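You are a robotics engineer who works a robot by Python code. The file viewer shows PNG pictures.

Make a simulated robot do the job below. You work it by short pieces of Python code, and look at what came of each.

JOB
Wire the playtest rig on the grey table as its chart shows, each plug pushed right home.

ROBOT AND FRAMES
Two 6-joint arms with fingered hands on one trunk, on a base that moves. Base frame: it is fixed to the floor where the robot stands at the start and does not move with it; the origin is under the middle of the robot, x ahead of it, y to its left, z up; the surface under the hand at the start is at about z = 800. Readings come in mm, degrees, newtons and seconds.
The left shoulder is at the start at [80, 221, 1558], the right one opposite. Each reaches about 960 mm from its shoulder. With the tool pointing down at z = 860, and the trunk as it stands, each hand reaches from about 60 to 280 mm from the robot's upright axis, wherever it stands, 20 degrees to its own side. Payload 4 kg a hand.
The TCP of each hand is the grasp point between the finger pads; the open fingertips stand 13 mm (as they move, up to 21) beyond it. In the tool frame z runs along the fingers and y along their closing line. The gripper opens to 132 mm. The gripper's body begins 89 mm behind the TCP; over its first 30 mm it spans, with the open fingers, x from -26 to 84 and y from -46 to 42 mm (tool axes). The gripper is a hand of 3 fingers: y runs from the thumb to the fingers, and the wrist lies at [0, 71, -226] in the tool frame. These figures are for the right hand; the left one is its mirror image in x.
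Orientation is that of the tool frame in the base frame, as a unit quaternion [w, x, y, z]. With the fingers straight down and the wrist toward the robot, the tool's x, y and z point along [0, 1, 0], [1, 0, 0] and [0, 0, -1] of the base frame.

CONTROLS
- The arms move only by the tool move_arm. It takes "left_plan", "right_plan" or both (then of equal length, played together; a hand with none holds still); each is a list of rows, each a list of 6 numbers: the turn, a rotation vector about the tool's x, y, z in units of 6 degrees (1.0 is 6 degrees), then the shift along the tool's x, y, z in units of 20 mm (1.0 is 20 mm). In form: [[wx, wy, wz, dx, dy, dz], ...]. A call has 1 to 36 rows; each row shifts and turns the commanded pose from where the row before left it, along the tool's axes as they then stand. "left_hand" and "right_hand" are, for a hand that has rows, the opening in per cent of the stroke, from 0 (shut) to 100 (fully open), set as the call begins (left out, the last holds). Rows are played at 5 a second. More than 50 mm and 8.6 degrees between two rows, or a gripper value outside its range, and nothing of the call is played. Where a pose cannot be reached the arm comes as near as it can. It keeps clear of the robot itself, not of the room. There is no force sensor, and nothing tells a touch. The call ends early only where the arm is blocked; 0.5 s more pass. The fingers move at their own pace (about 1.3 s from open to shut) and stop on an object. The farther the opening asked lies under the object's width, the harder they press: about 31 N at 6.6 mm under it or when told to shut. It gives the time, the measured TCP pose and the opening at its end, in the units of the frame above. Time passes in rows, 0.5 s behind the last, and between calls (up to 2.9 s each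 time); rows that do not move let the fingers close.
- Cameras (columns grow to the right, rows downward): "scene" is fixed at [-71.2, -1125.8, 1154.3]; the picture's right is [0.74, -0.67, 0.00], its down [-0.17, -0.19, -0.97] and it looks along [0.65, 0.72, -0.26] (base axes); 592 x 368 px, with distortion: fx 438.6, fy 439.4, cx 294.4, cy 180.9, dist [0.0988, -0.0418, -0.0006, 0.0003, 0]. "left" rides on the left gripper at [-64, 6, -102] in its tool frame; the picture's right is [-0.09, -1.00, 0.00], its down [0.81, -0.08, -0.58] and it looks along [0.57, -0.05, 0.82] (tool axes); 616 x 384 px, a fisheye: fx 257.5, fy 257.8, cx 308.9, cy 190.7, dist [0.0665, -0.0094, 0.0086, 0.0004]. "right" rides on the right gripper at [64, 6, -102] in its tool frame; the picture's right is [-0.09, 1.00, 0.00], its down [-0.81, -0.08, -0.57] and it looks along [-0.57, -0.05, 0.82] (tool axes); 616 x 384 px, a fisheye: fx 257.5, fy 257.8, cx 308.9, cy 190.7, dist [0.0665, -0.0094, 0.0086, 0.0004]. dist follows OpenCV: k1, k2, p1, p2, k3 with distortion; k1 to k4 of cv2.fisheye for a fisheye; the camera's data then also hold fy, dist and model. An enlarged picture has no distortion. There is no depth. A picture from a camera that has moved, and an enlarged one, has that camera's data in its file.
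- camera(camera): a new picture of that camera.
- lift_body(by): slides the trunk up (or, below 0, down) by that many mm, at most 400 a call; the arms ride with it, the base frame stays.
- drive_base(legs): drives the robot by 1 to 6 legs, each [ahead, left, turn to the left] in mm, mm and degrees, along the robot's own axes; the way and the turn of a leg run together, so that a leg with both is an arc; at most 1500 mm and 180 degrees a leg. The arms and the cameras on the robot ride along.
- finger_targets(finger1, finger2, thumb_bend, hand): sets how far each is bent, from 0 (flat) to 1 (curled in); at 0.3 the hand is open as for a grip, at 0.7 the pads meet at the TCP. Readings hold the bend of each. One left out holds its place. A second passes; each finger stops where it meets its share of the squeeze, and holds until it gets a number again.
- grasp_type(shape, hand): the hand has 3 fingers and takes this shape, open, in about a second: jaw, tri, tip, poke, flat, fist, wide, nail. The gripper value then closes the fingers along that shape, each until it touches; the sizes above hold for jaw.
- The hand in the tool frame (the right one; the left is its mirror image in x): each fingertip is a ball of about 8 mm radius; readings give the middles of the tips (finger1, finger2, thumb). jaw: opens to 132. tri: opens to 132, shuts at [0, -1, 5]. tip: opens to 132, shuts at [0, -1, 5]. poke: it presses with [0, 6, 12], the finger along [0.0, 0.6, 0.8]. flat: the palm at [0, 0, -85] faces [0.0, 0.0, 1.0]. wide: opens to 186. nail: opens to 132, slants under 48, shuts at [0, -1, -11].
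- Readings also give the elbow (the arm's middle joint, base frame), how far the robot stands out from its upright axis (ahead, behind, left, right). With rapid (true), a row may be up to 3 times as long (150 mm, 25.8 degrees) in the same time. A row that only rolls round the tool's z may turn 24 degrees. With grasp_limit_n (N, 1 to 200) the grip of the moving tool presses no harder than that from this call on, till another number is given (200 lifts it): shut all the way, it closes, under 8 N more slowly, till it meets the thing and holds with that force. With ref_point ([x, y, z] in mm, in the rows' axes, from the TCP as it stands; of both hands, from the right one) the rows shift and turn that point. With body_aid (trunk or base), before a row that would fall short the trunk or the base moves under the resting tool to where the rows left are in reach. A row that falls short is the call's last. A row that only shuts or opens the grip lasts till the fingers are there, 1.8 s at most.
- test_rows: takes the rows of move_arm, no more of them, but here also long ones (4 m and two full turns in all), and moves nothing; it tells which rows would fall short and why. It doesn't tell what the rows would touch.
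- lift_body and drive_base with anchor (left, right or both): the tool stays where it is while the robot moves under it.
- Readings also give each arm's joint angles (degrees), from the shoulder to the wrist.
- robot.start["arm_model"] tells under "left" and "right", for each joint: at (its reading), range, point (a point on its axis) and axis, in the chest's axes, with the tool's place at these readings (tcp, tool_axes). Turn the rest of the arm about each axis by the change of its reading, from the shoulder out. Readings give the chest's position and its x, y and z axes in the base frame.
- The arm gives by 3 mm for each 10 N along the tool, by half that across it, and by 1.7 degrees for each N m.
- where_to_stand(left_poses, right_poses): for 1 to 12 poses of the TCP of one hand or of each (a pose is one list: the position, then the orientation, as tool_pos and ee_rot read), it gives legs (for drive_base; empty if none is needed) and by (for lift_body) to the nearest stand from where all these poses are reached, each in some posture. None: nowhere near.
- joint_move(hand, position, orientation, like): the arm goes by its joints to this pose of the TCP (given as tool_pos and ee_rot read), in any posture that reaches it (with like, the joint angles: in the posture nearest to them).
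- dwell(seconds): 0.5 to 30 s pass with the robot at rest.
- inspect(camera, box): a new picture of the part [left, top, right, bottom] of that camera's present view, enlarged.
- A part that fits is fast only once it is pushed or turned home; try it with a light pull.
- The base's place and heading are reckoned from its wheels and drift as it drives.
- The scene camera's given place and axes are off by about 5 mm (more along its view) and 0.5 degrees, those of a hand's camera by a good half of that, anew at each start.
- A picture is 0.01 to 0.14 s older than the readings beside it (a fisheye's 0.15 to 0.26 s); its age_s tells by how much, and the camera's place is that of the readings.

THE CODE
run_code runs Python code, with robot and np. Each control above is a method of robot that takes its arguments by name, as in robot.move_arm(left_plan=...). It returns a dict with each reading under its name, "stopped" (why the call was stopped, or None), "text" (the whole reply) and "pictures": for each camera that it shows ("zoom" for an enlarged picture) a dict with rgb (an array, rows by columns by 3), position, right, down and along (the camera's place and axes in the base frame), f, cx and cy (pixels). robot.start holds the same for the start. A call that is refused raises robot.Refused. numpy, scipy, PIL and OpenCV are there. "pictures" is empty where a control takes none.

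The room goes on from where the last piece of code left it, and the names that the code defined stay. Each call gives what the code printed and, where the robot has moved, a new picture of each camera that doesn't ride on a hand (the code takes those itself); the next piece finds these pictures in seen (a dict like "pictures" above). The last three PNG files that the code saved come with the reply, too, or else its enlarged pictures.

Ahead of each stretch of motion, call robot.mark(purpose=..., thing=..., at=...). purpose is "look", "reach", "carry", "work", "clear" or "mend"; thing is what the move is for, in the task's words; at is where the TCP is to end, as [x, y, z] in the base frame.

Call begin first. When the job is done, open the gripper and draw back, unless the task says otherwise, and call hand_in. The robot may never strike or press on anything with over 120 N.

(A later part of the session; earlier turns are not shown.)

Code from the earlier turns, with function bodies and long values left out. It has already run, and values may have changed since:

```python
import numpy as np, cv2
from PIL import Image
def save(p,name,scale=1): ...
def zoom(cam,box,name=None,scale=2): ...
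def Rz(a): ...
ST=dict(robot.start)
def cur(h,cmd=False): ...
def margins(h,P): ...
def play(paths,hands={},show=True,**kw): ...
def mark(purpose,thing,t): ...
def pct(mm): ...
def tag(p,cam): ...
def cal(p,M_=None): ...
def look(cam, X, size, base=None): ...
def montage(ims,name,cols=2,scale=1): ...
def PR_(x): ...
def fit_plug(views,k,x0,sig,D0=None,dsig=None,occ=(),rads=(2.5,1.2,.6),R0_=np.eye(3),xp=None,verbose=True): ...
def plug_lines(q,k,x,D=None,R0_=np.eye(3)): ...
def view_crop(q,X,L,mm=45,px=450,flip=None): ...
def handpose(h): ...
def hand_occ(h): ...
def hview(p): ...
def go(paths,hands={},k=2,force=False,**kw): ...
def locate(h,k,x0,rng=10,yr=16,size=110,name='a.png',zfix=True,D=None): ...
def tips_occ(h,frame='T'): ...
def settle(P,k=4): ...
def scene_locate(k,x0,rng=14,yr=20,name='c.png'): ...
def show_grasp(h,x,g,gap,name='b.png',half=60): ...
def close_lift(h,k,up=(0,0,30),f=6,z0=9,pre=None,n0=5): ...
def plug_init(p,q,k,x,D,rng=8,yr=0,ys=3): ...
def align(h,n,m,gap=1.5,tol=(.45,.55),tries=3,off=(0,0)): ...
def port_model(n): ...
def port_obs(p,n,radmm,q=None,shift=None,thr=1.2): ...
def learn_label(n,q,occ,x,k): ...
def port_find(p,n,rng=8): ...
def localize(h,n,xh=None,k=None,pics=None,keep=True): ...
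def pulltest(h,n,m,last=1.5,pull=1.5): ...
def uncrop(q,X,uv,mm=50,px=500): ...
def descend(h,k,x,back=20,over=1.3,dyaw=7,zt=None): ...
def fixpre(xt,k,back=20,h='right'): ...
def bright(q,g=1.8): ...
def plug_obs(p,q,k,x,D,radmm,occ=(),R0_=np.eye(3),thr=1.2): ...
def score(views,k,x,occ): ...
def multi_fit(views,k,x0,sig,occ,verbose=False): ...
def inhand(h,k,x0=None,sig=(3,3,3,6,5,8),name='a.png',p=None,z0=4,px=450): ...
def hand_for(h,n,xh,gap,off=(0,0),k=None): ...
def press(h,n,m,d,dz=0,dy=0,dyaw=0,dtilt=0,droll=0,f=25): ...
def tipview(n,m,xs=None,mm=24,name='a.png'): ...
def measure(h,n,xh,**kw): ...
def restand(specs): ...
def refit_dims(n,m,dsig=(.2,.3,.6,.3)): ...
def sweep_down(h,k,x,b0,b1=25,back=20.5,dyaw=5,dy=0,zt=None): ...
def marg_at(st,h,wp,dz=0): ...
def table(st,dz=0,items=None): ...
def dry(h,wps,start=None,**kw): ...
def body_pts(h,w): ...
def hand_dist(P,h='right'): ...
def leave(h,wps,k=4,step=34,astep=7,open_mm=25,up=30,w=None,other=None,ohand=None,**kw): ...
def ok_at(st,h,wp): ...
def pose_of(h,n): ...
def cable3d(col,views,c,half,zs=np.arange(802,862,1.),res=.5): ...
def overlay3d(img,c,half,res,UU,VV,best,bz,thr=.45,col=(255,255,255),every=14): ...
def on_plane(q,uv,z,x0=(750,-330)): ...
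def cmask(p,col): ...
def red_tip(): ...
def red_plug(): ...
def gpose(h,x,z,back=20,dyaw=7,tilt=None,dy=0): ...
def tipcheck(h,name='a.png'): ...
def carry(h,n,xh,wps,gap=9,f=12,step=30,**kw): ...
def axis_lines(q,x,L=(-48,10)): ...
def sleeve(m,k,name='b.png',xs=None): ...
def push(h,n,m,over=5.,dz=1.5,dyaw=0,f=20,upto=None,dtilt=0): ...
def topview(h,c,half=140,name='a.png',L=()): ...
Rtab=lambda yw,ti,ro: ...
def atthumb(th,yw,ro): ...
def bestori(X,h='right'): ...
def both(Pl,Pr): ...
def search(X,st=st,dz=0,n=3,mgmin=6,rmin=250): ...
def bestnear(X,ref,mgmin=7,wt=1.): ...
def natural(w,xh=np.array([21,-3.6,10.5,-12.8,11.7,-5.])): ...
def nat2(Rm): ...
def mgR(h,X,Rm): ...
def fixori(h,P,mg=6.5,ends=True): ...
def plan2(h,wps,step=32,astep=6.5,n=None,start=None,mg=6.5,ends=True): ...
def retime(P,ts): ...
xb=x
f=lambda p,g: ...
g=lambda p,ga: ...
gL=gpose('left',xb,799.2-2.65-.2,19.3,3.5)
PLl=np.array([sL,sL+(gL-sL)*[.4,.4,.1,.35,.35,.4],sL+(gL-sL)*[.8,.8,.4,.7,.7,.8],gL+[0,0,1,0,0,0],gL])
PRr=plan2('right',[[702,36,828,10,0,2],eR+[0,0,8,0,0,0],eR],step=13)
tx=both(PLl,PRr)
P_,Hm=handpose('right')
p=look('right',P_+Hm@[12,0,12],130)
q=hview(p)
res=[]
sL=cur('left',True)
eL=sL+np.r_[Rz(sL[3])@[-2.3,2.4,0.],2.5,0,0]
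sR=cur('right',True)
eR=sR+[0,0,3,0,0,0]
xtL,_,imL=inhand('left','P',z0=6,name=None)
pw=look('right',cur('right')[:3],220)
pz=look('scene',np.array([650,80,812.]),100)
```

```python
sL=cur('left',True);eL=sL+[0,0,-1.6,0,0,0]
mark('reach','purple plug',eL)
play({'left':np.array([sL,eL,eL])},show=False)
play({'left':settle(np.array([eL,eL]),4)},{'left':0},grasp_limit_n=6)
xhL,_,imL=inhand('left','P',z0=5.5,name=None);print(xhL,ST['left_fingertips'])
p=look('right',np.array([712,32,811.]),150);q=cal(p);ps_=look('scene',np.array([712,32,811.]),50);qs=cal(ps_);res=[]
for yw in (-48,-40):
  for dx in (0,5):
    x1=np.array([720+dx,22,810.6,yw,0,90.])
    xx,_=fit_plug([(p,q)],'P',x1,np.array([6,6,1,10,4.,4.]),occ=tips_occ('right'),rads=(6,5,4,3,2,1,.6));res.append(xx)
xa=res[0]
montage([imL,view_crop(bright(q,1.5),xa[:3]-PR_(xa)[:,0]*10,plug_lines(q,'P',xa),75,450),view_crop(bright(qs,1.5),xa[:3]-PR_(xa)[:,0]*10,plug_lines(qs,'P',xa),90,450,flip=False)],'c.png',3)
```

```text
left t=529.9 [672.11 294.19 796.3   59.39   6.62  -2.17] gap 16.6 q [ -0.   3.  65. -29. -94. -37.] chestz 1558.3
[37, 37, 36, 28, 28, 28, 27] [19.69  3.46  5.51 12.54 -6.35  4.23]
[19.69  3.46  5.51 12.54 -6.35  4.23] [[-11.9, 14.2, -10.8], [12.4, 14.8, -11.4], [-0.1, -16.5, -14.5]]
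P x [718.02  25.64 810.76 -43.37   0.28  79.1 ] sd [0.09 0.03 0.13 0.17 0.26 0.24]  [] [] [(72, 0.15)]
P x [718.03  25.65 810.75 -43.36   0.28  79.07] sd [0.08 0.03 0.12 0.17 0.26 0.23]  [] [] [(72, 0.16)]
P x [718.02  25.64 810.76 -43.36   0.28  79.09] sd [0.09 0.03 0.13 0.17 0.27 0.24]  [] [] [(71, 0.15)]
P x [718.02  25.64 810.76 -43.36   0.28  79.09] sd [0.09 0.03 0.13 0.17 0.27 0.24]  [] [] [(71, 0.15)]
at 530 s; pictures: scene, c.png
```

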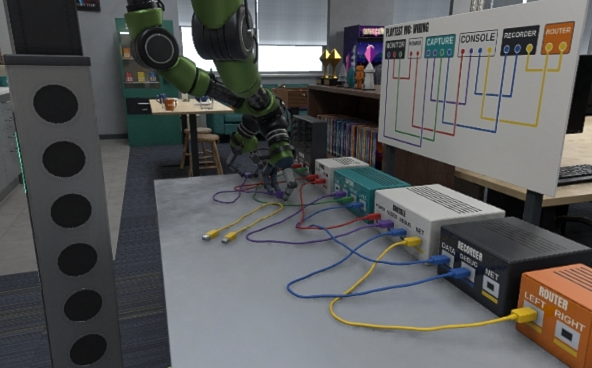

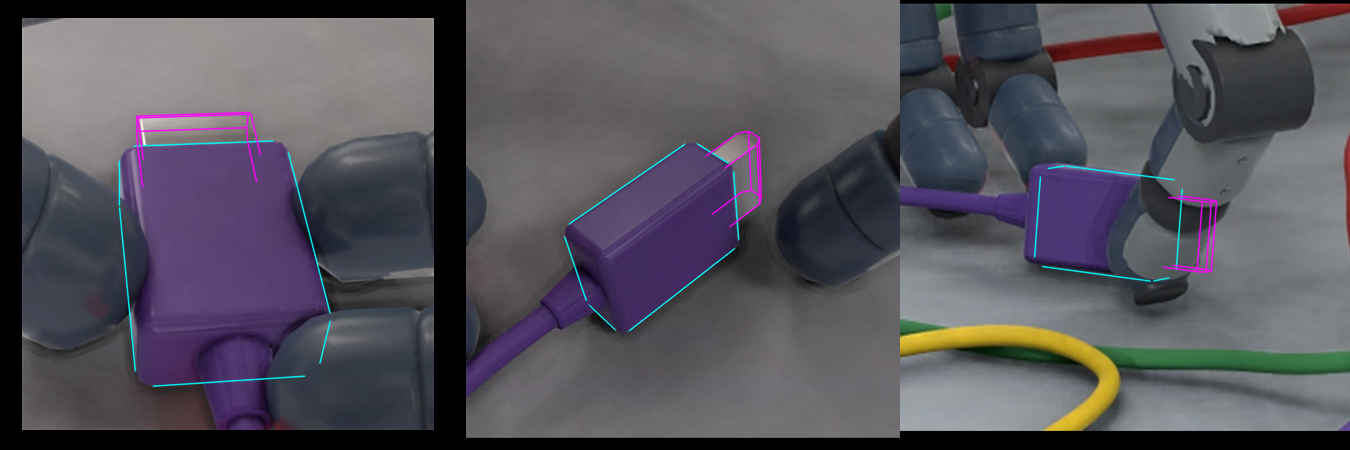

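```python
h='right';s0=cur(h);dl=Rz(-43.4)[:,1];c0=np.array([705.7,37.3,0])
W=lambda s,z,yw=-39.5: np.r_[(c0+dl*s)[:2],z,yw,0,2.3]
P=np.vstack([plan2(h,[W(3,805,-15),W(10,805.5,-34)],step=8,astep=7),W(16,805.5),W(21,805.5),W(26,805.5),W(29,805.5),W(29,805.5),W(21,805.5),W(13,805)])
print([round(x[1]) for x in margins(h,P)])
mark('mend','purple plug (tip it flat)',P[-1])
go({h:P},k=3)
pw=look('right',cur('right')[:3],220);Image.fromarray(cv2.resize(bright(pw,1.5)['rgb'][::-1,::-1].copy(),(600,600))).save('b.png')
pz=look('scene',np.array([650,80,812.]),100);save(bright(pz,1.5),'a.png',2)
```

```text
right 8 rows; margins [21, 20, 18, 17, 16, 15, 15, 15, 15]
[21, 20, 18, 17, 16, 15, 15, 15, 15, 16, 17, 16, 13, 13, 17, 16]
right t=533.9 [715.42  47.77 804.67 -39.55   0.38   2.23] gap 46.9 q [-38.  24.  37.   0. -99.   1.] chestz 1558.3
at 534 s; pictures: scene, b.png, a.png
```

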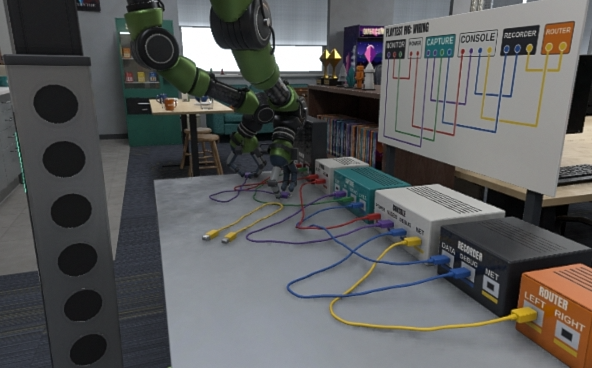

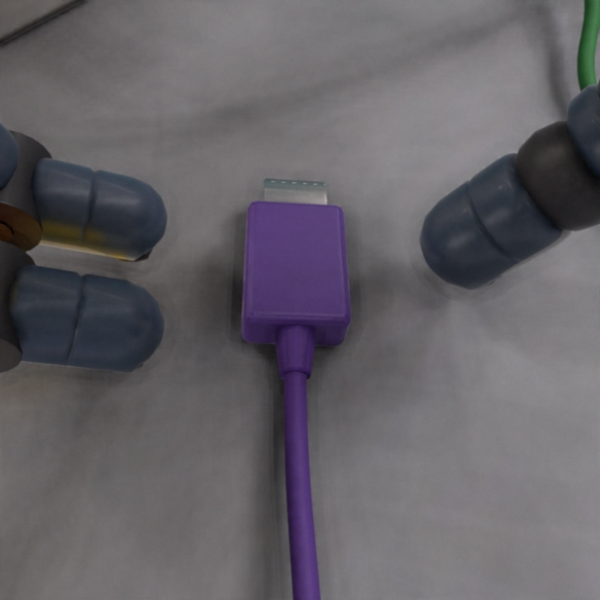

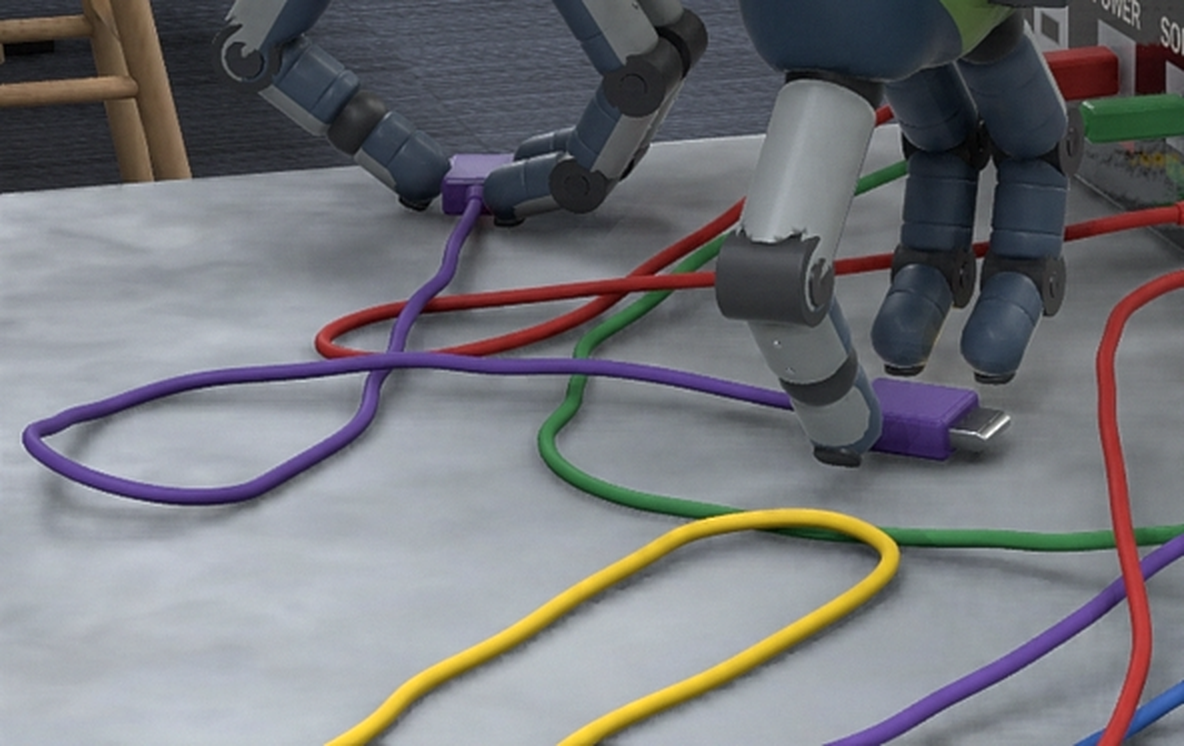

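```python
x,im=locate(h,'P',[727,35,806,-41,0,0],6,8);print(x);xa=x
GTILT=0;GROLL=1.8
g=gpose(h,xa,xa[2]-5.4-2.65-1.0,20,6);s0=cur(h);print(g,s0)
mark('reach','purple plug',g)
go({h:np.array([s0,s0+(g-s0)*[.7,.7,.3,.7,.7,.7],g+[0,0,1.5,0,0,0],g])},{h:pct(30)},k=3)
xt,_,im=inhand(h,'P',z0=8,name='c.png');print(xt,xt[2]-5.4,ST['right_fingertips'])
```

```text
P x [726.77  36.64 806.91 -44.85  -0.4    6.5 ] sd [0.05 0.05 0.09 0.09 0.35 0.32]  [] [] [(72, 0.22)]
[726.77  36.64 806.91 -44.85  -0.4    6.5 ]
[712.6   50.75 797.86 -38.85   0.     1.8 ] [715.42  47.77 804.67 -39.55   0.38   2.23]
right t=535.1 [711.29  50.91 798.47 -39.     0.01   1.97] gap 29.7 q [-38.  26.  32.   1. -96.   1.] chestz 1558.3
[71] [20.66 -1.42  8.73 -5.69 -0.18  5.68]
[20.66 -1.42  8.73 -5.69 -0.18  5.68] 3.3320372141732353 [[12.2, 23.6, -10.6], [-11.2, 23.5, -10.8], [-0.4, -22.3, -11.6]]
at 535 s; pictures: scene, a.png, c.png
```

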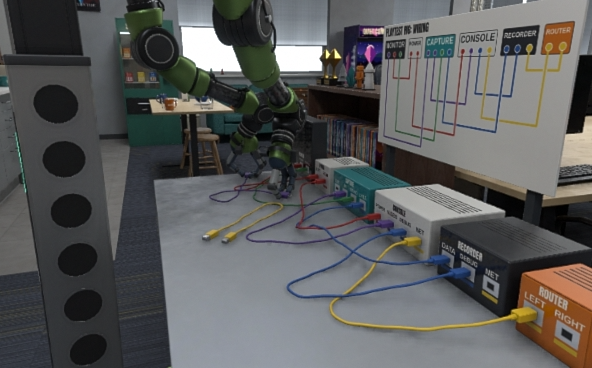

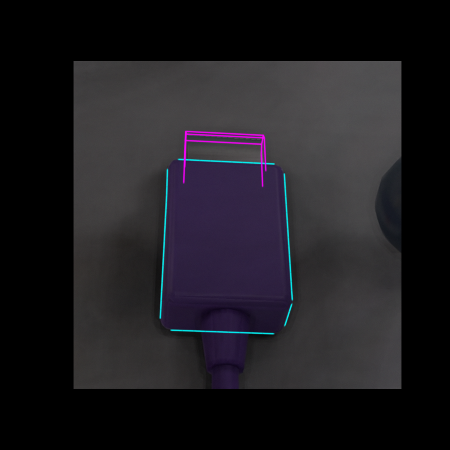

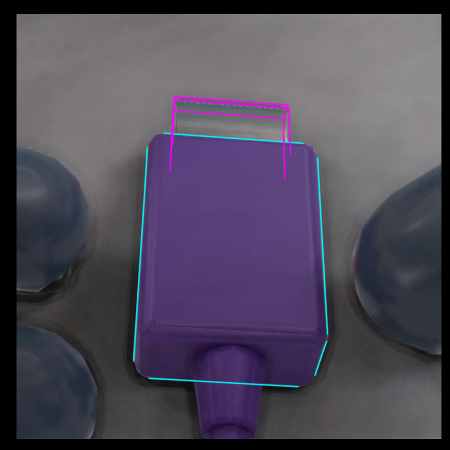

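```python
xhR=close_lift('right','P',up=(4,-6,32),f=6,z0=8.5,pre=(.9,-.7,-.3));print(xhR)
```

```text
right t=538.6 [713.75  44.71 830.9  -39.07   0.04   1.98] gap 13.6 q [ -38.   20.   49.    0. -107.    0.] chestz 1558.3
[[11.8, 13.4, -10.1], [-12.0, 16.7, -10.7], [-0.1, -15.0, -12.3]]
[36] [ 21.81  -1.73   6.94 -10.35   1.39  -4.91]
[ 21.81  -1.73   6.94 -10.35   1.39  -4.91]
at 539 s; pictures: scene, a.png
```

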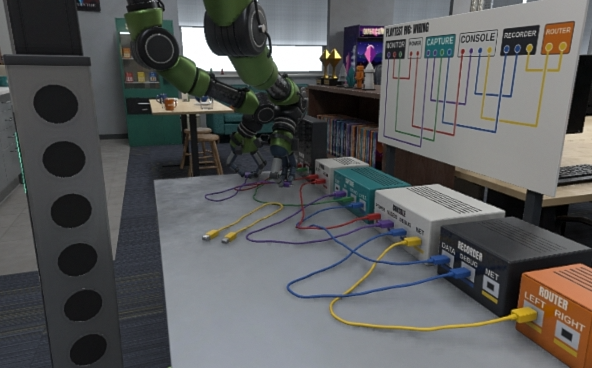

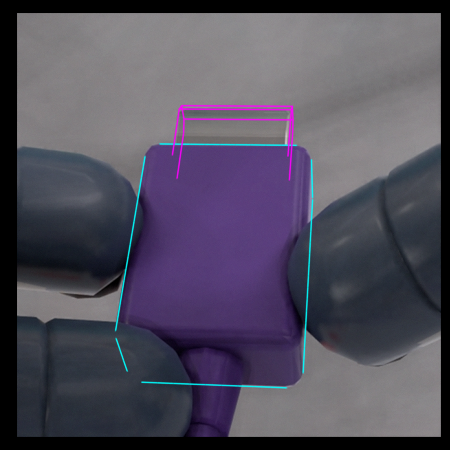

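```python
ANGR=np.array([-.8,.8,-1.]);ANGL=np.array([1.,1.,0.])
ANG=ANGR;preR=hand_for('right','Cap1',xhR,11);aR=hand_for('right','Cap1',xhR,36)+[0,0,12,0,0,0]
ANG=ANGL;preL=hand_for('left','Mon1',xhL,11);aL=hand_for('left','Mon1',xhL,39)+[0,0,6,0,0,0]
print(preR,preL)
sL=cur('left')
PRr=plan2('right',[[730,8,858,-18,0,3],aR,preR],n=18)
PLl=plan2('left',[sL+[2,0,14,0,0,0],[700,292,838,32,7,-3],aL,preL],n=18)
tx=both(PLl,PRr);print(tx)
if 'short' not in tx:
    mark('carry','purple plug',preR)
    go({'left':PLl,'right':PRr},{'left':0,'right':0},grasp_limit_n=8,k=4)
    KEEP=False;ANG=ANGR
    xhR=inhand('right','P',xhR,name=None,z0=xhR[2])[0]
    mR=measure('right','Cap1',xhR)
    pz=tag(zoom('scene',[200,130,400,254]),'scene');save(bright(pz,1.3),'c.png',2)
```

```text
[791.68 -47.43 833.16   9.75   0.12   3.95] [793.63 289.99 831.91 -11.34   8.09  -2.54]
right 18 rows; margins [8, 7, 7, 7, 7, 7, 7, 7, 7, 7, 7, 8, 10, 11, 13, 16, 19, 20, 21]
left 18 rows; margins [21, 19, 18, 20, 22, 24, 26, 29, 32, 35, 38, 41, 45, 48, 51, 54, 56, 55, 52]
every row is in reach
left 
left t=543.2 [796.51 289.51 830.16 -11.02   8.39  -2.61] gap 14.6 q [ -2.   7.  67. -38. -57. -93.] chestz 1558.5
right t=543.2 [796.3  -46.85 831.2   10.18  -0.03   4.01] gap 13.2 q [-27.  12.  62. -30. -93. -56.] chestz 1558.5
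[34] [ 22.07  -1.74   8.28 -10.42   5.41  -7.76]
loc [-1.32  0.21  0.35  0.02 -0.06 -0.32] sd [0.05 0.03 0.07] [('Cap1', 42, 0.24), ('Cap2', 9, 0.11), ('Pow1', 15, 0.31), ('Cap1', 43, 0.22), ('Cap2', 35, 0.13), ('Cap3', 28, 0.12), ('Cap4', 22, 0.21)]
label points 50
P x [816.92 -45.11 839.83  -0.76   3.87  -3.57] sd [0.05 0.02 0.07 0.11 0.22 0.26]  [] [] [(40, 0.15), (10, 0.19)]
tip-port (hand cam only) [-7.39  0.78  0.32] [-0.98  5.05 -4.26]  both [-7.63  0.79  0.3 ] [-0.76  3.87 -3.57] FRONT GAP 16.61
in hand [ 21.87  -1.7    8.42 -10.33   4.57  -7.55] gap 13.2 hand [9.87 0.03 4.02]
at 543 s; pictures: scene, a.png, c.png
```

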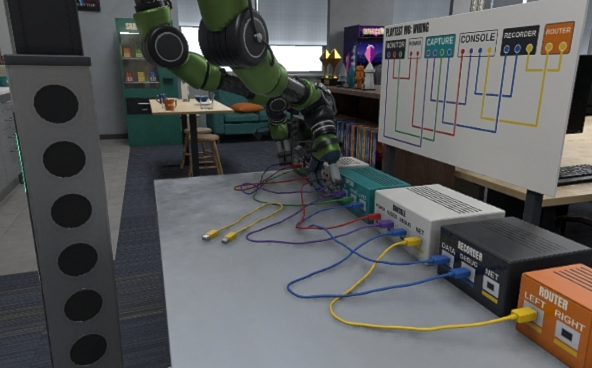

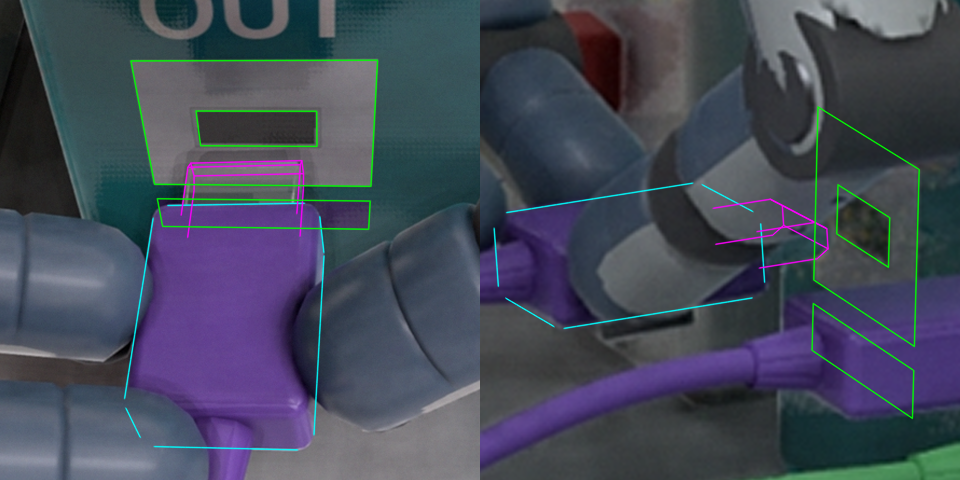

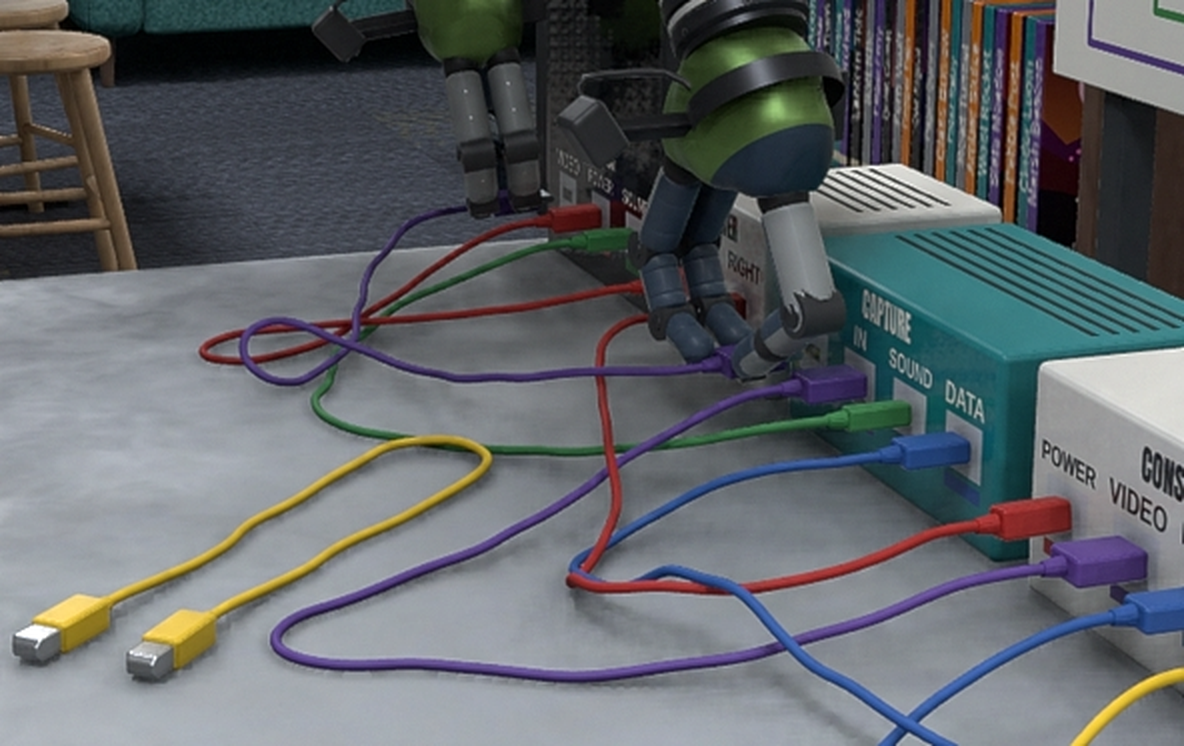

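```python
h='right';ANG=np.array([-1.,1.8,-1.5]);KEEP=False
m,ok=align(h,'Cap1',mR,tol=(.6,.6),tries=2);print(ok,m['rel'])
if ok:
    m=push(h,'Cap1',m,dz=.6,f=10,upto=6)
tipview('Cap1',m,name='b.png',mm=34)
```

```text
right t=544.5 [800.08 -48.25 833.58  10.1   -1.62   6.06] gap 13.2 q [-25.  12.  61. -29. -92. -58.] chestz 1558.5
loc [ 0.11  0.54 -0.7   0.01 -0.01  0.09] sd [0.04 0.02 0.05] [('Cap1', 82, 0.13), ('Cap2', 7, 0.05), ('Pow1', 32, 0.33), ('Cap1', 73, 0.12), ('Cap2', 31, 0.06), ('Cap3', 31, 0.07), ('Cap4', 22, 0.09)]
P x [822.58 -46.28 840.36  -0.6    2.79  -2.14] sd [0.05 0.03 0.08 0.09 0.24 0.25]  [] [] [(35, 0.11), (13, 0.06)]
tip-port (hand cam only) [-1.94 -0.36  0.65] [-0.62  2.84 -2.22]  both [-1.96 -0.36  0.67] [-0.6   2.79 -2.14] FRONT GAP 10.95
in hand [ 22.06  -1.74   8.33 -10.46   5.5   -7.82] gap 13.2 hand [10.19 -1.61  6.07]
right t=545.6 [801.23 -47.1  833.53   9.51  -2.65   7.22] gap 13.2 q [-24.  13.  61. -27. -92. -59.] chestz 1558.5
loc [-0.72  0.46  0.08 -0.07  0.02  0.05] sd [0.04 0.02 0.05] [('Cap1', 79, 0.11), ('Pow1', 32, 0.34), ('Cap1', 66, 0.17), ('Cap2', 28, 0.14), ('Cap3', 29, 0.09), ('Cap4', 18, 0.06)]
P x [823.04 -45.52 840.65  -1.03   1.32  -1.11] sd [0.05 0.03 0.08 0.09 0.22 0.25]  [] [] [(36, 0.11), (19, 0.13)]
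tip-port (hand cam only) [-1.46  0.32  0.75] [-1.11  1.6  -1.29]  both [-1.49  0.33  0.72] [-1.03  1.32 -1.11] FRONT GAP 10.49
in hand [ 22.04  -1.72   8.35 -10.38   5.26  -7.66] gap 13.2 hand [ 9.56 -2.69  7.15]
False [-1.49  0.33  0.72]
at 546 s; pictures: scene, a.png, b.png
```

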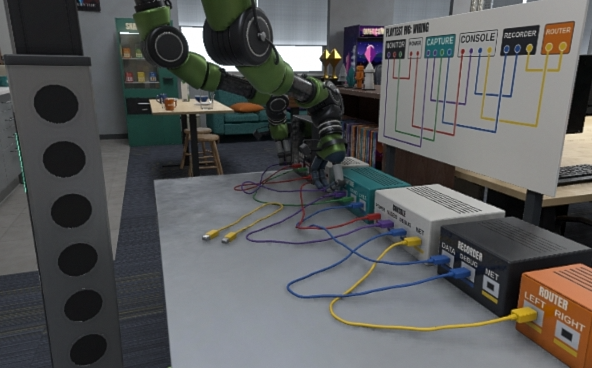

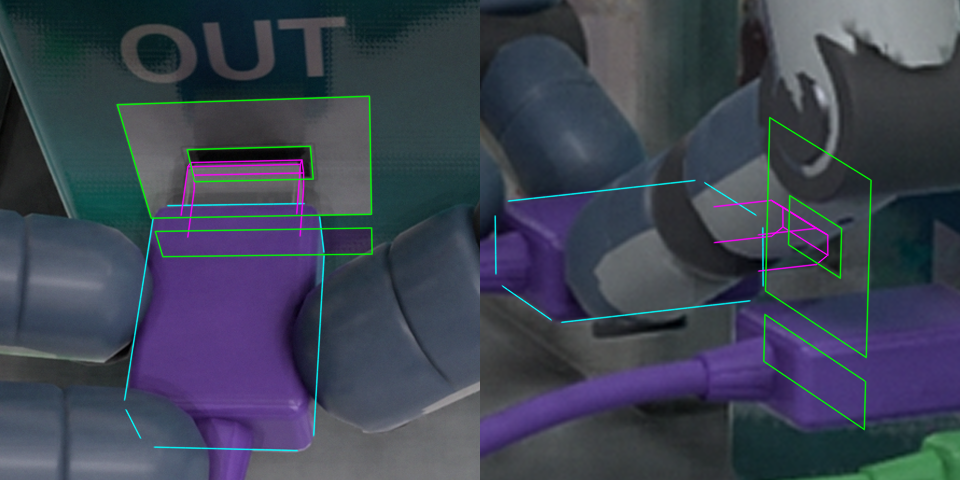

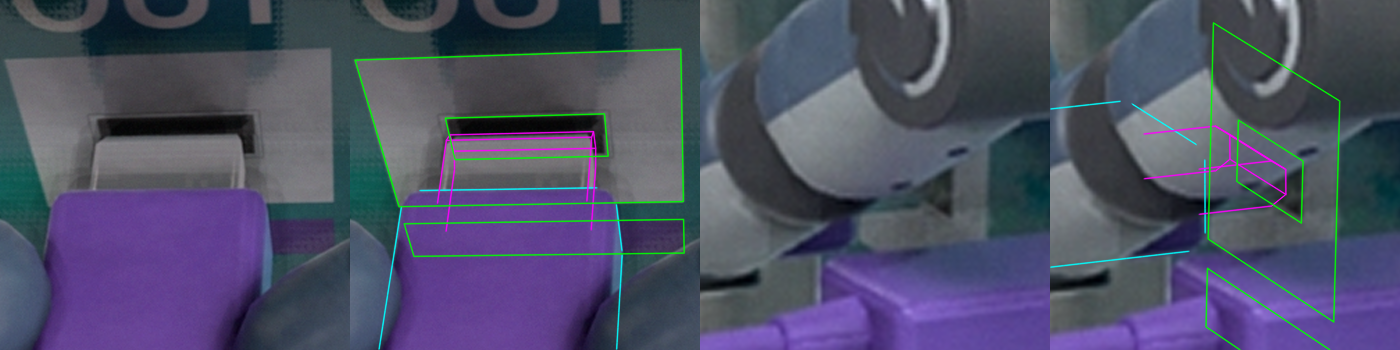

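```python
m=push(h,'Cap1',m,dz=.4,f=10,upto=6,dtilt=.0);tipview('Cap1',m,name='b.png',mm=34)
pz=look('scene',np.array([820,-70,860.]),50);save(bright(pz,1.5),'c.png',2)
```

```text
right t=547.1 [804.47 -47.66 832.19   9.54  -2.77   7.1 ] gap 12.6 q [-24.  14.  59. -28. -92. -59.] chestz 1558.4
loc [0.7  0.4  0.27 0.02 0.03 0.1 ] sd [0.04 0.02 0.05] [('Cap1', 74, 0.1), ('Pow1', 36, 0.3), ('Cap1', 70, 0.14), ('Cap2', 20, 0.1), ('Cap3', 35, 0.12), ('Cap4', 11, 0.07)]
P x [826.98 -45.67 840.04  -0.09   2.2   -2.53] sd [0.05 0.03 0.08 0.1  0.24 0.27]  [] [] [(35, 0.1), (15, 0.15)]
tip-port (hand cam only) [2.49 0.33 0.29] [-0.13  2.55 -2.7 ]  both [2.45 0.32 0.25] [-0.09  2.2  -2.53] FRONT GAP 6.55
in hand [21.37 -1.12  8.83 -9.43  6.15 -9.1 ] gap 12.6 hand [ 9.64 -2.8   7.12]
deflection [-2.83 -0.29 -0.71  0.08 -0.12 -0.03]
at 547 s; pictures: scene, a.png, b.png, c.png
```

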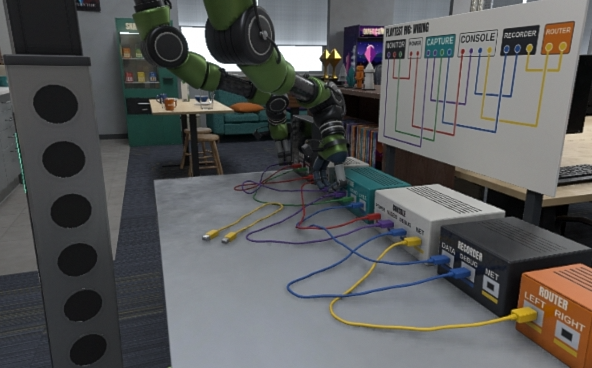

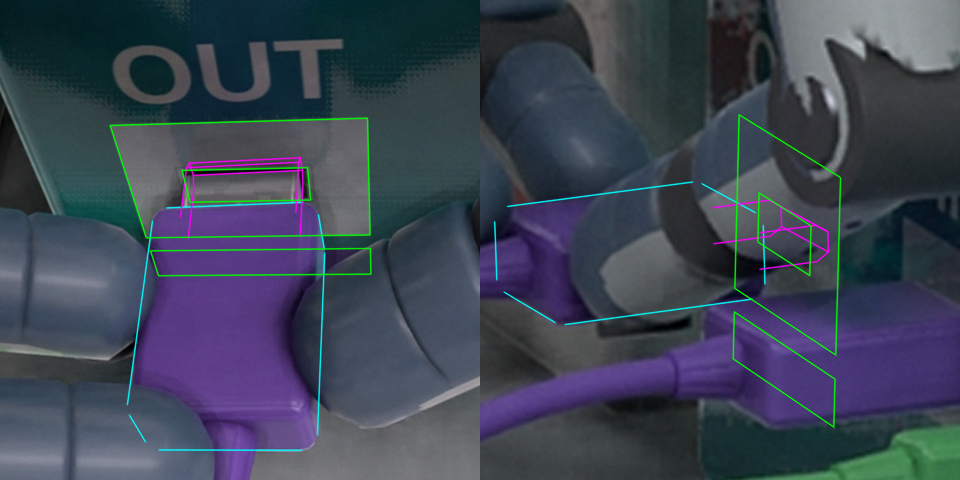

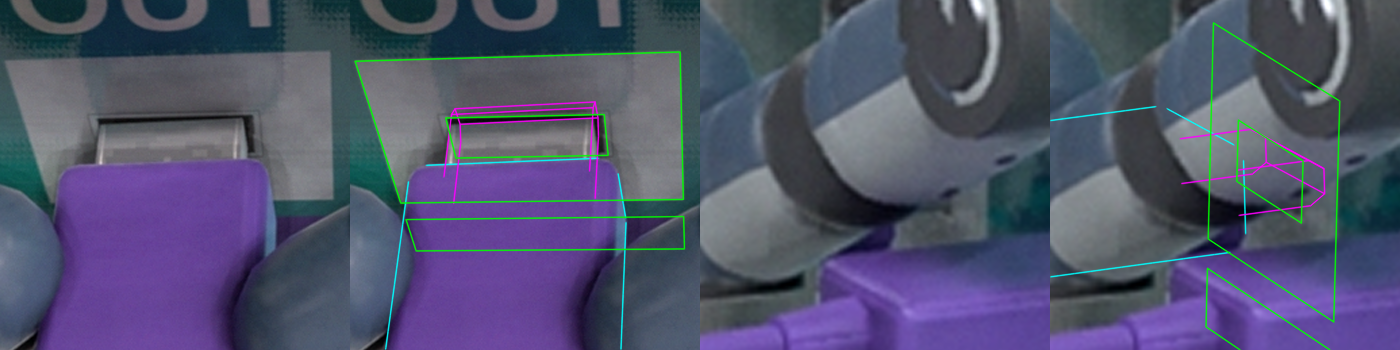

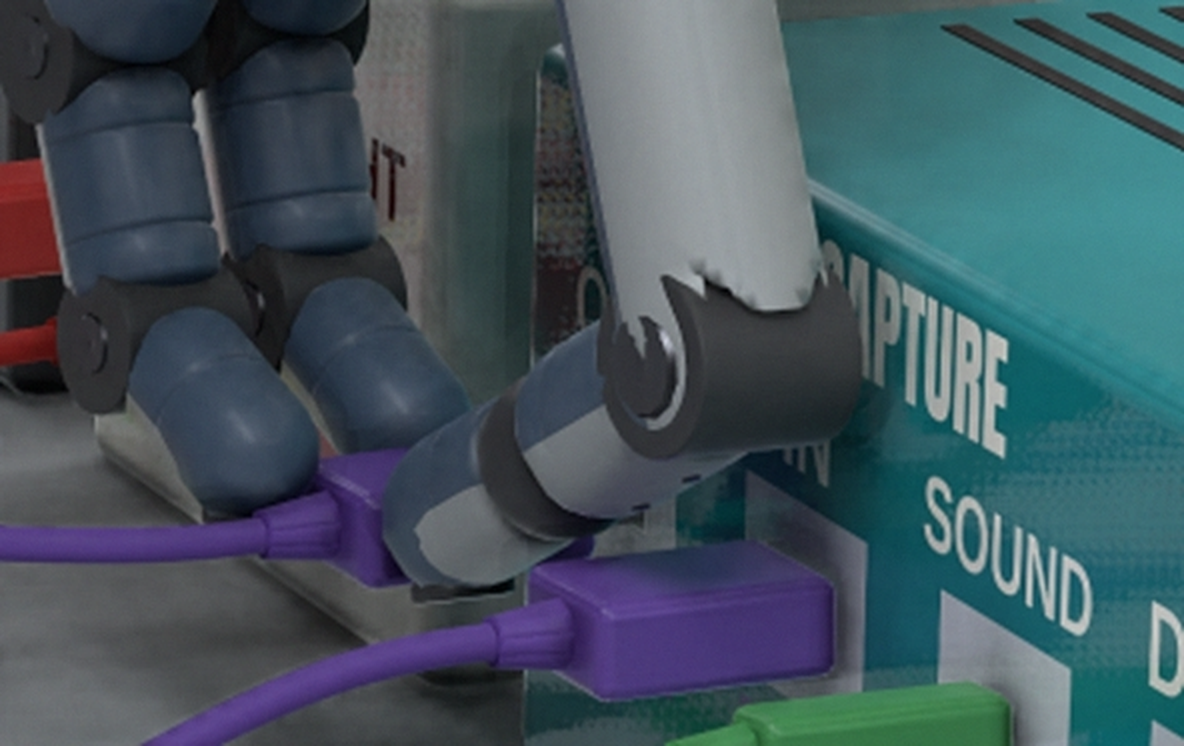

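```python
m=press(h,'Cap1',m,4.,dz=.4,dy=.0,dyaw=-4.,dtilt=2.5,droll=0,f=9);tipview('Cap1',m,name='b.png',mm=34)
pz=look('scene',np.array([820,-70,860.]),50);save(bright(pz,1.5),'c.png',2);print(ST['right_fingertips'])
```

```text
right t=548.6 [808.17 -46.87 830.91   5.76  -0.1    6.99] gap 12.6 q [-24.  13.  60. -27. -92. -54.] chestz 1558.1
loc [-0.93  0.4   1.04 -0.02  0.06  0.07] sd [0.04 0.01 0.04] [('Cap1', 72, 0.08), ('Pow1', 56, 0.19), ('Cap1', 58, 0.13), ('Cap2', 29, 0.14), ('Cap3', 29, 0.08), ('Cap4', 20, 0.11)]
P x [828.49 -45.7  839.91  -2.35   3.39  -1.19] sd [0.06 0.04 0.08 0.12 0.25 0.29]  [] [] [(31, 0.16), (8, 0.07)]
tip-port (hand cam only) [ 4.   -0.06  0.33] [-2.39  3.78 -1.28]  both [ 3.94 -0.07  0.31] [-2.35  3.39 -1.19] FRONT GAP 5.04
in hand [21.2  -0.4   8.12 -7.71  4.52 -8.1 ] gap 12.6 hand [ 5.83 -0.16  6.98]
>>> gap with the plug on the port axis 5.20 [-2.07  3.04 -0.79]
deflection [-4.77  0.49 -1.6   0.27  0.03 -0.17]
[[11.7, 12.4, -12.1], [-12.0, 17.3, -9.6], [-0.1, -14.7, -12.7]]
at 549 s; pictures: scene, a.png, b.png, c.png
```

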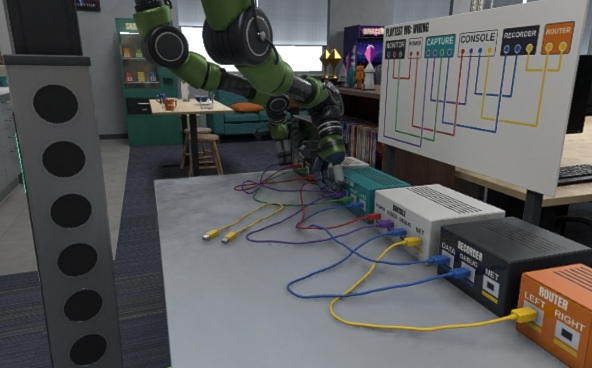

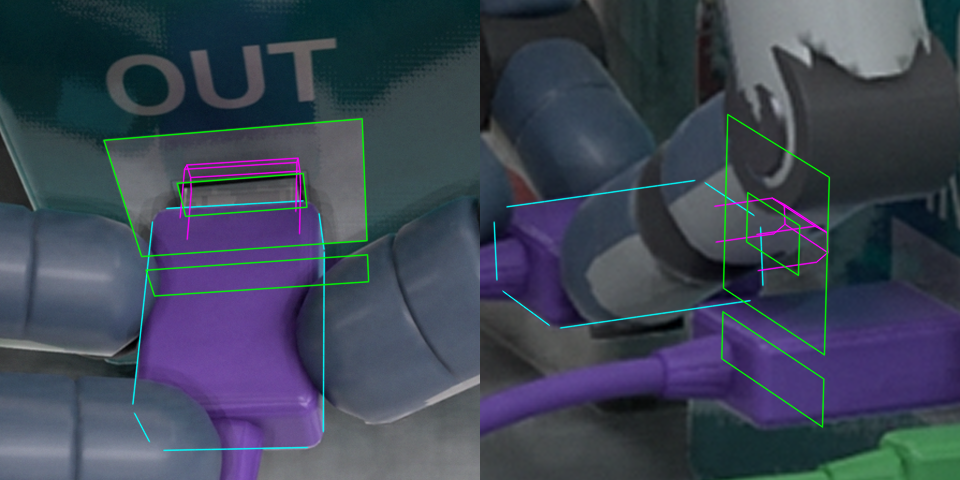

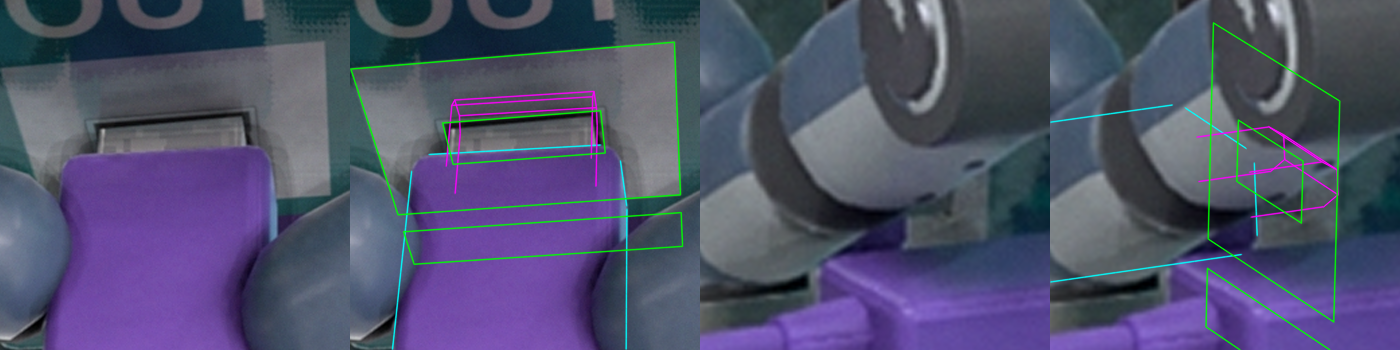

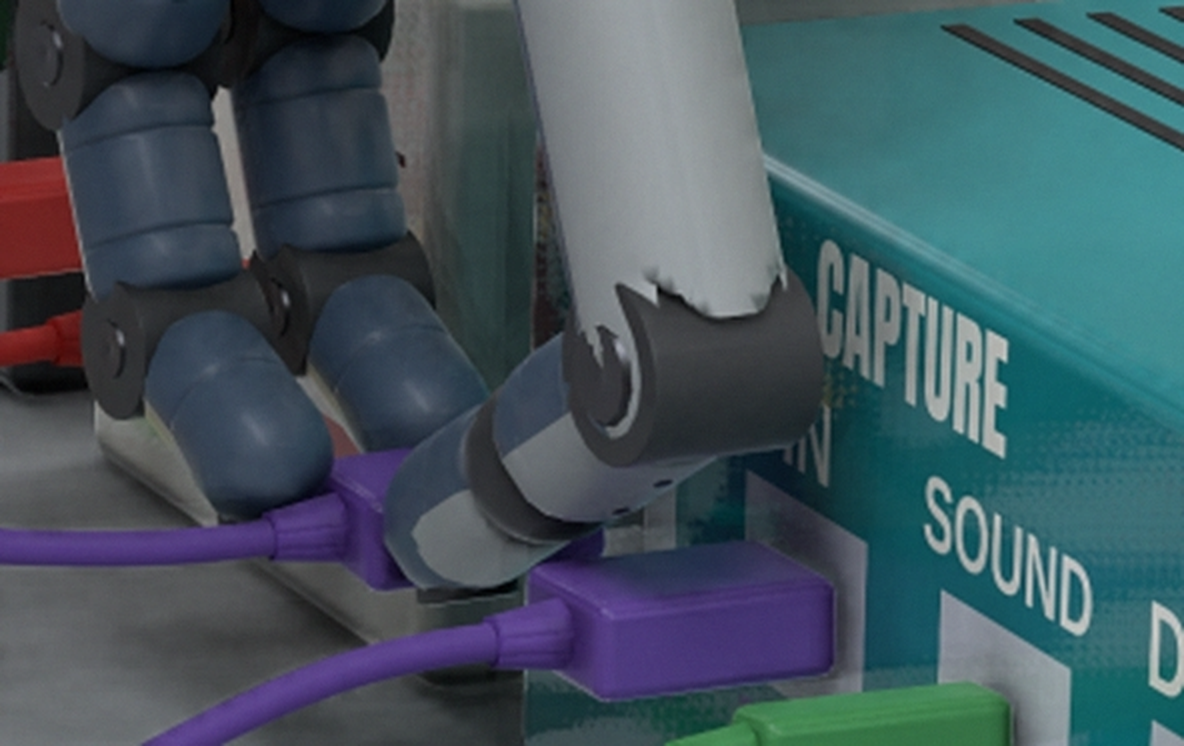

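```python
s0=cur(h,True);play({h:np.array([s0,s0+[.5,-.8,1.2,0,0,0]])},{h:0},grasp_limit_n=13,show=False)
m=press(h,'Cap1',m,6.5,dz=.6,dy=-.2,f=15);tipview('Cap1',m,name='b.png',mm=34)
pz=look('scene',np.array([820,-70,860.]),50);save(bright(pz,1.5),'c.png',2);print(ST['right_fingertips'])
```

```text
right t=551.0 [813.56 -49.34 834.41   5.85  -0.19   6.95] gap 12.4 q [-24.  13.  60. -28. -92. -55.] chestz 1558.2
loc [-0.86  1.23 -0.33  0.01 -0.05  0.15] sd [0.04 0.01 0.04] [('Cap1', 60, 0.1), ('Pow1', 54, 0.23), ('Cap1', 55, 0.18), ('Cap2', 11, 0.21), ('Cap3', 40, 0.14), ('Cap4', 10, 0.15)]
P x [833.36 -46.17 840.28  -0.52  -1.55  -2.16] sd [0.05 0.03 0.07 0.1  0.19 0.25]  [] [] [(35, 0.12), (16, 0.17)]
tip-port (hand cam only) [ 8.89 -0.26 -0.1 ] [-0.56 -1.31 -2.3 ]  both [ 8.83 -0.26 -0.09] [-0.52 -1.55 -2.16] FRONT GAP 0.17
in hand [20.73  0.54  6.24 -6.66 -0.61 -9.05] gap 12.4 hand [ 6.   -0.14  6.95]
>>> gap with the plug on the port axis 0.04 [-0.65 -1.26 -2.28]
deflection [-6.3  -0.16 -1.29  0.45  0.05 -0.2 ]
[[12.1, 12.9, -12.0], [-11.4, 18.4, -10.1], [-0.3, -13.6, -13.5]]
at 551 s; pictures: scene, a.png, b.png, c.png
```

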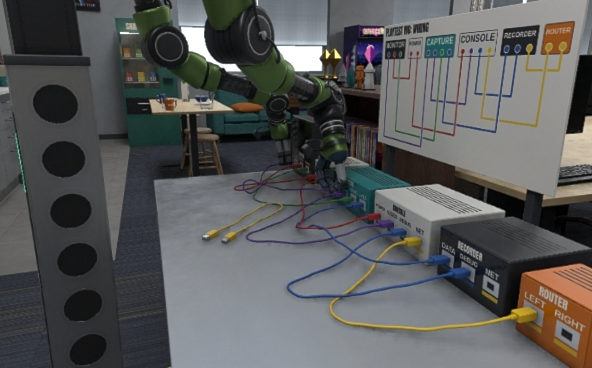

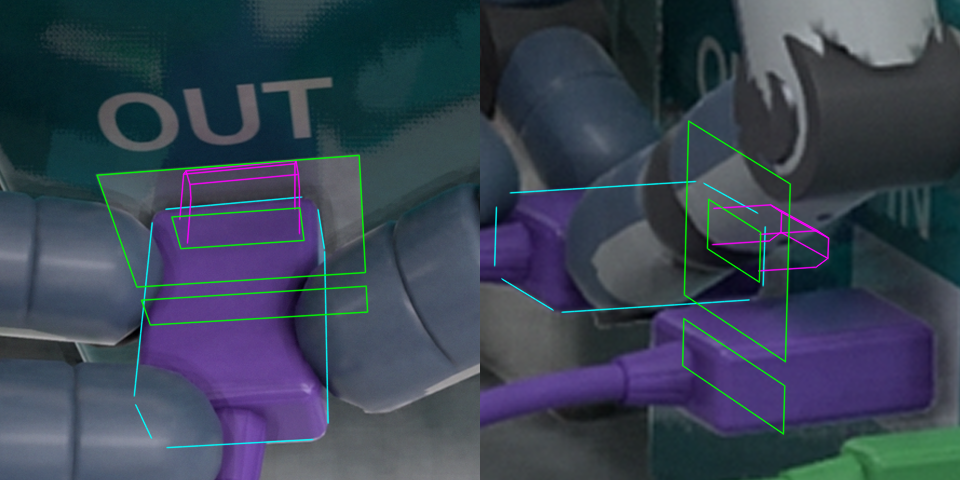

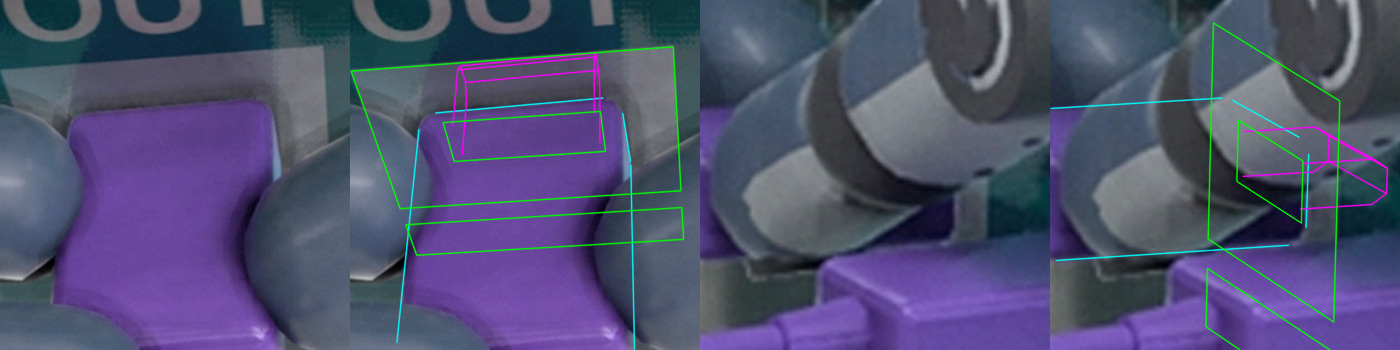

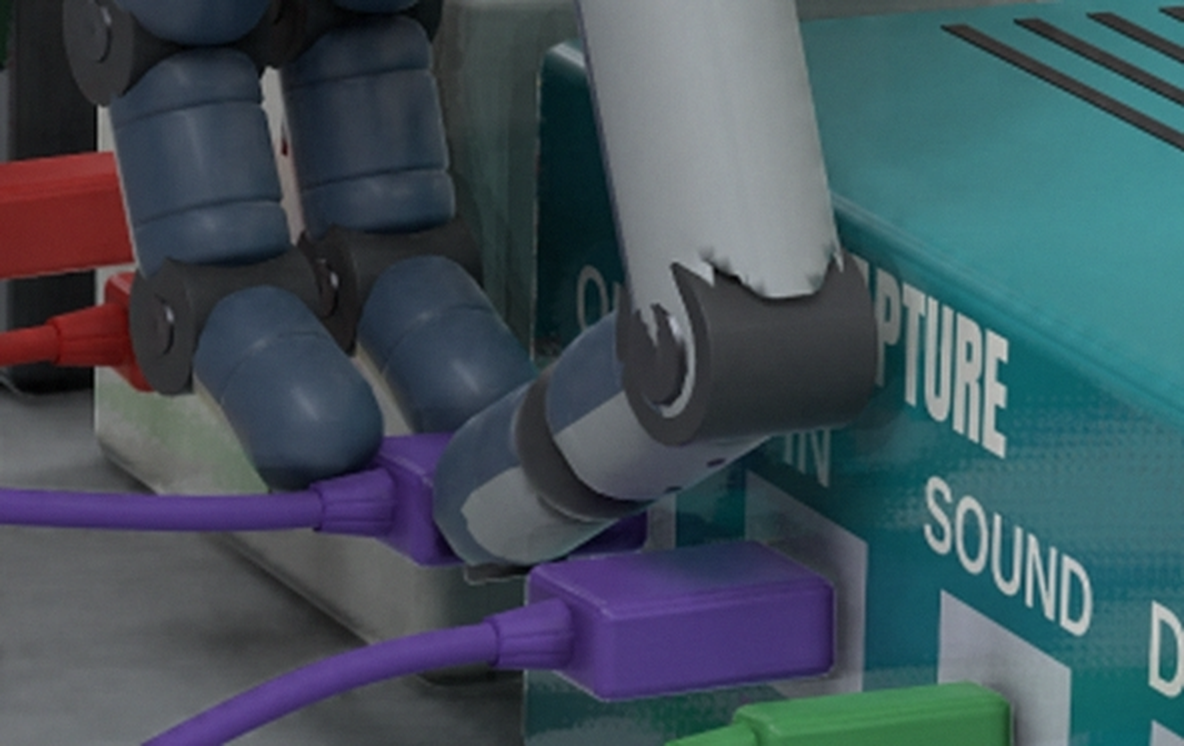

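```python
m=pulltest(h,'Cap1',m,last=1.5,pull=2);tipview('Cap1',m,name='b.png',mm=34);mCap1=m
print('----');ANG=ANGL;KEEP=False
xhL=inhand('left','P',xhL,name=None,z0=xhL[2])[0]
mL=measure('left','Mon1',xhL)
```

```text
right t=552.9 [813.12 -49.32 834.13   5.67  -0.     7.03] gap 11.7 q [-24.  13.  61. -28. -92. -54.] chestz 1557.4
loc [-1.26  1.47 -0.21  0.04 -0.05  0.08] sd [0.04 0.01 0.04] [('Cap1', 61, 0.09), ('Pow1', 58, 0.27), ('Cap1', 51, 0.12), ('Cap2', 12, 0.21), ('Cap3', 37, 0.11), ('Cap4', 14, 0.11)]
P x [833.51 -46.2  840.14  -0.2   -0.01  -2.47] sd [0.05 0.03 0.07 0.1  0.19 0.25]  [] [] [(35, 0.15), (15, 0.16)]
tip-port (hand cam only) [ 9.05 -0.23 -0.02] [-0.23  0.2  -2.49]  both [ 8.98 -0.24  0.  ] [-0.2  -0.01 -2.47] FRONT GAP 0.02
in hand [21.71  0.24  6.22 -5.91  0.67 -9.5 ] gap 11.7 hand [5.75 0.05 7.06]
>>> gap with the plug on the port axis -0.03 [-0.27  0.22 -2.56]
deflection [ 1.16  0.29 -0.16  0.2   0.24 -0.09]
----
[28, 28, 26, 25, 24, 23, 23] [19.93  3.81  5.33 13.14 -4.49  3.86]
loc [-0.76 -1.52 -0.54  0.11  0.17  0.22] sd [0.09 0.06 0.09] [('Mon1', 36, 0.08), ('Mon2', 12, 0.14), ('Mon1', 41, 0.16), ('Mon2', 50, 0.18)]
label points 50
P x [814.3  288.5  838.38   2.18   2.8   -0.37] sd [0.13 0.04 0.1  0.15 0.32 0.34]  [] [] [(31, 0.19), (3, 0.35)]
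tip-port (hand cam only) [-9.5  -1.51 -1.29] [ 1.95  2.7  -0.65]  both [-9.44 -1.4  -1.32] [ 2.18  2.8  -0.37] FRONT GAP 18.42
in hand [19.97  3.85  5.28 13.26 -4.39  3.96] gap 14.6 hand [-11.19   8.    -2.56]
at 553 s; pictures: scene, b.png, a.png
```

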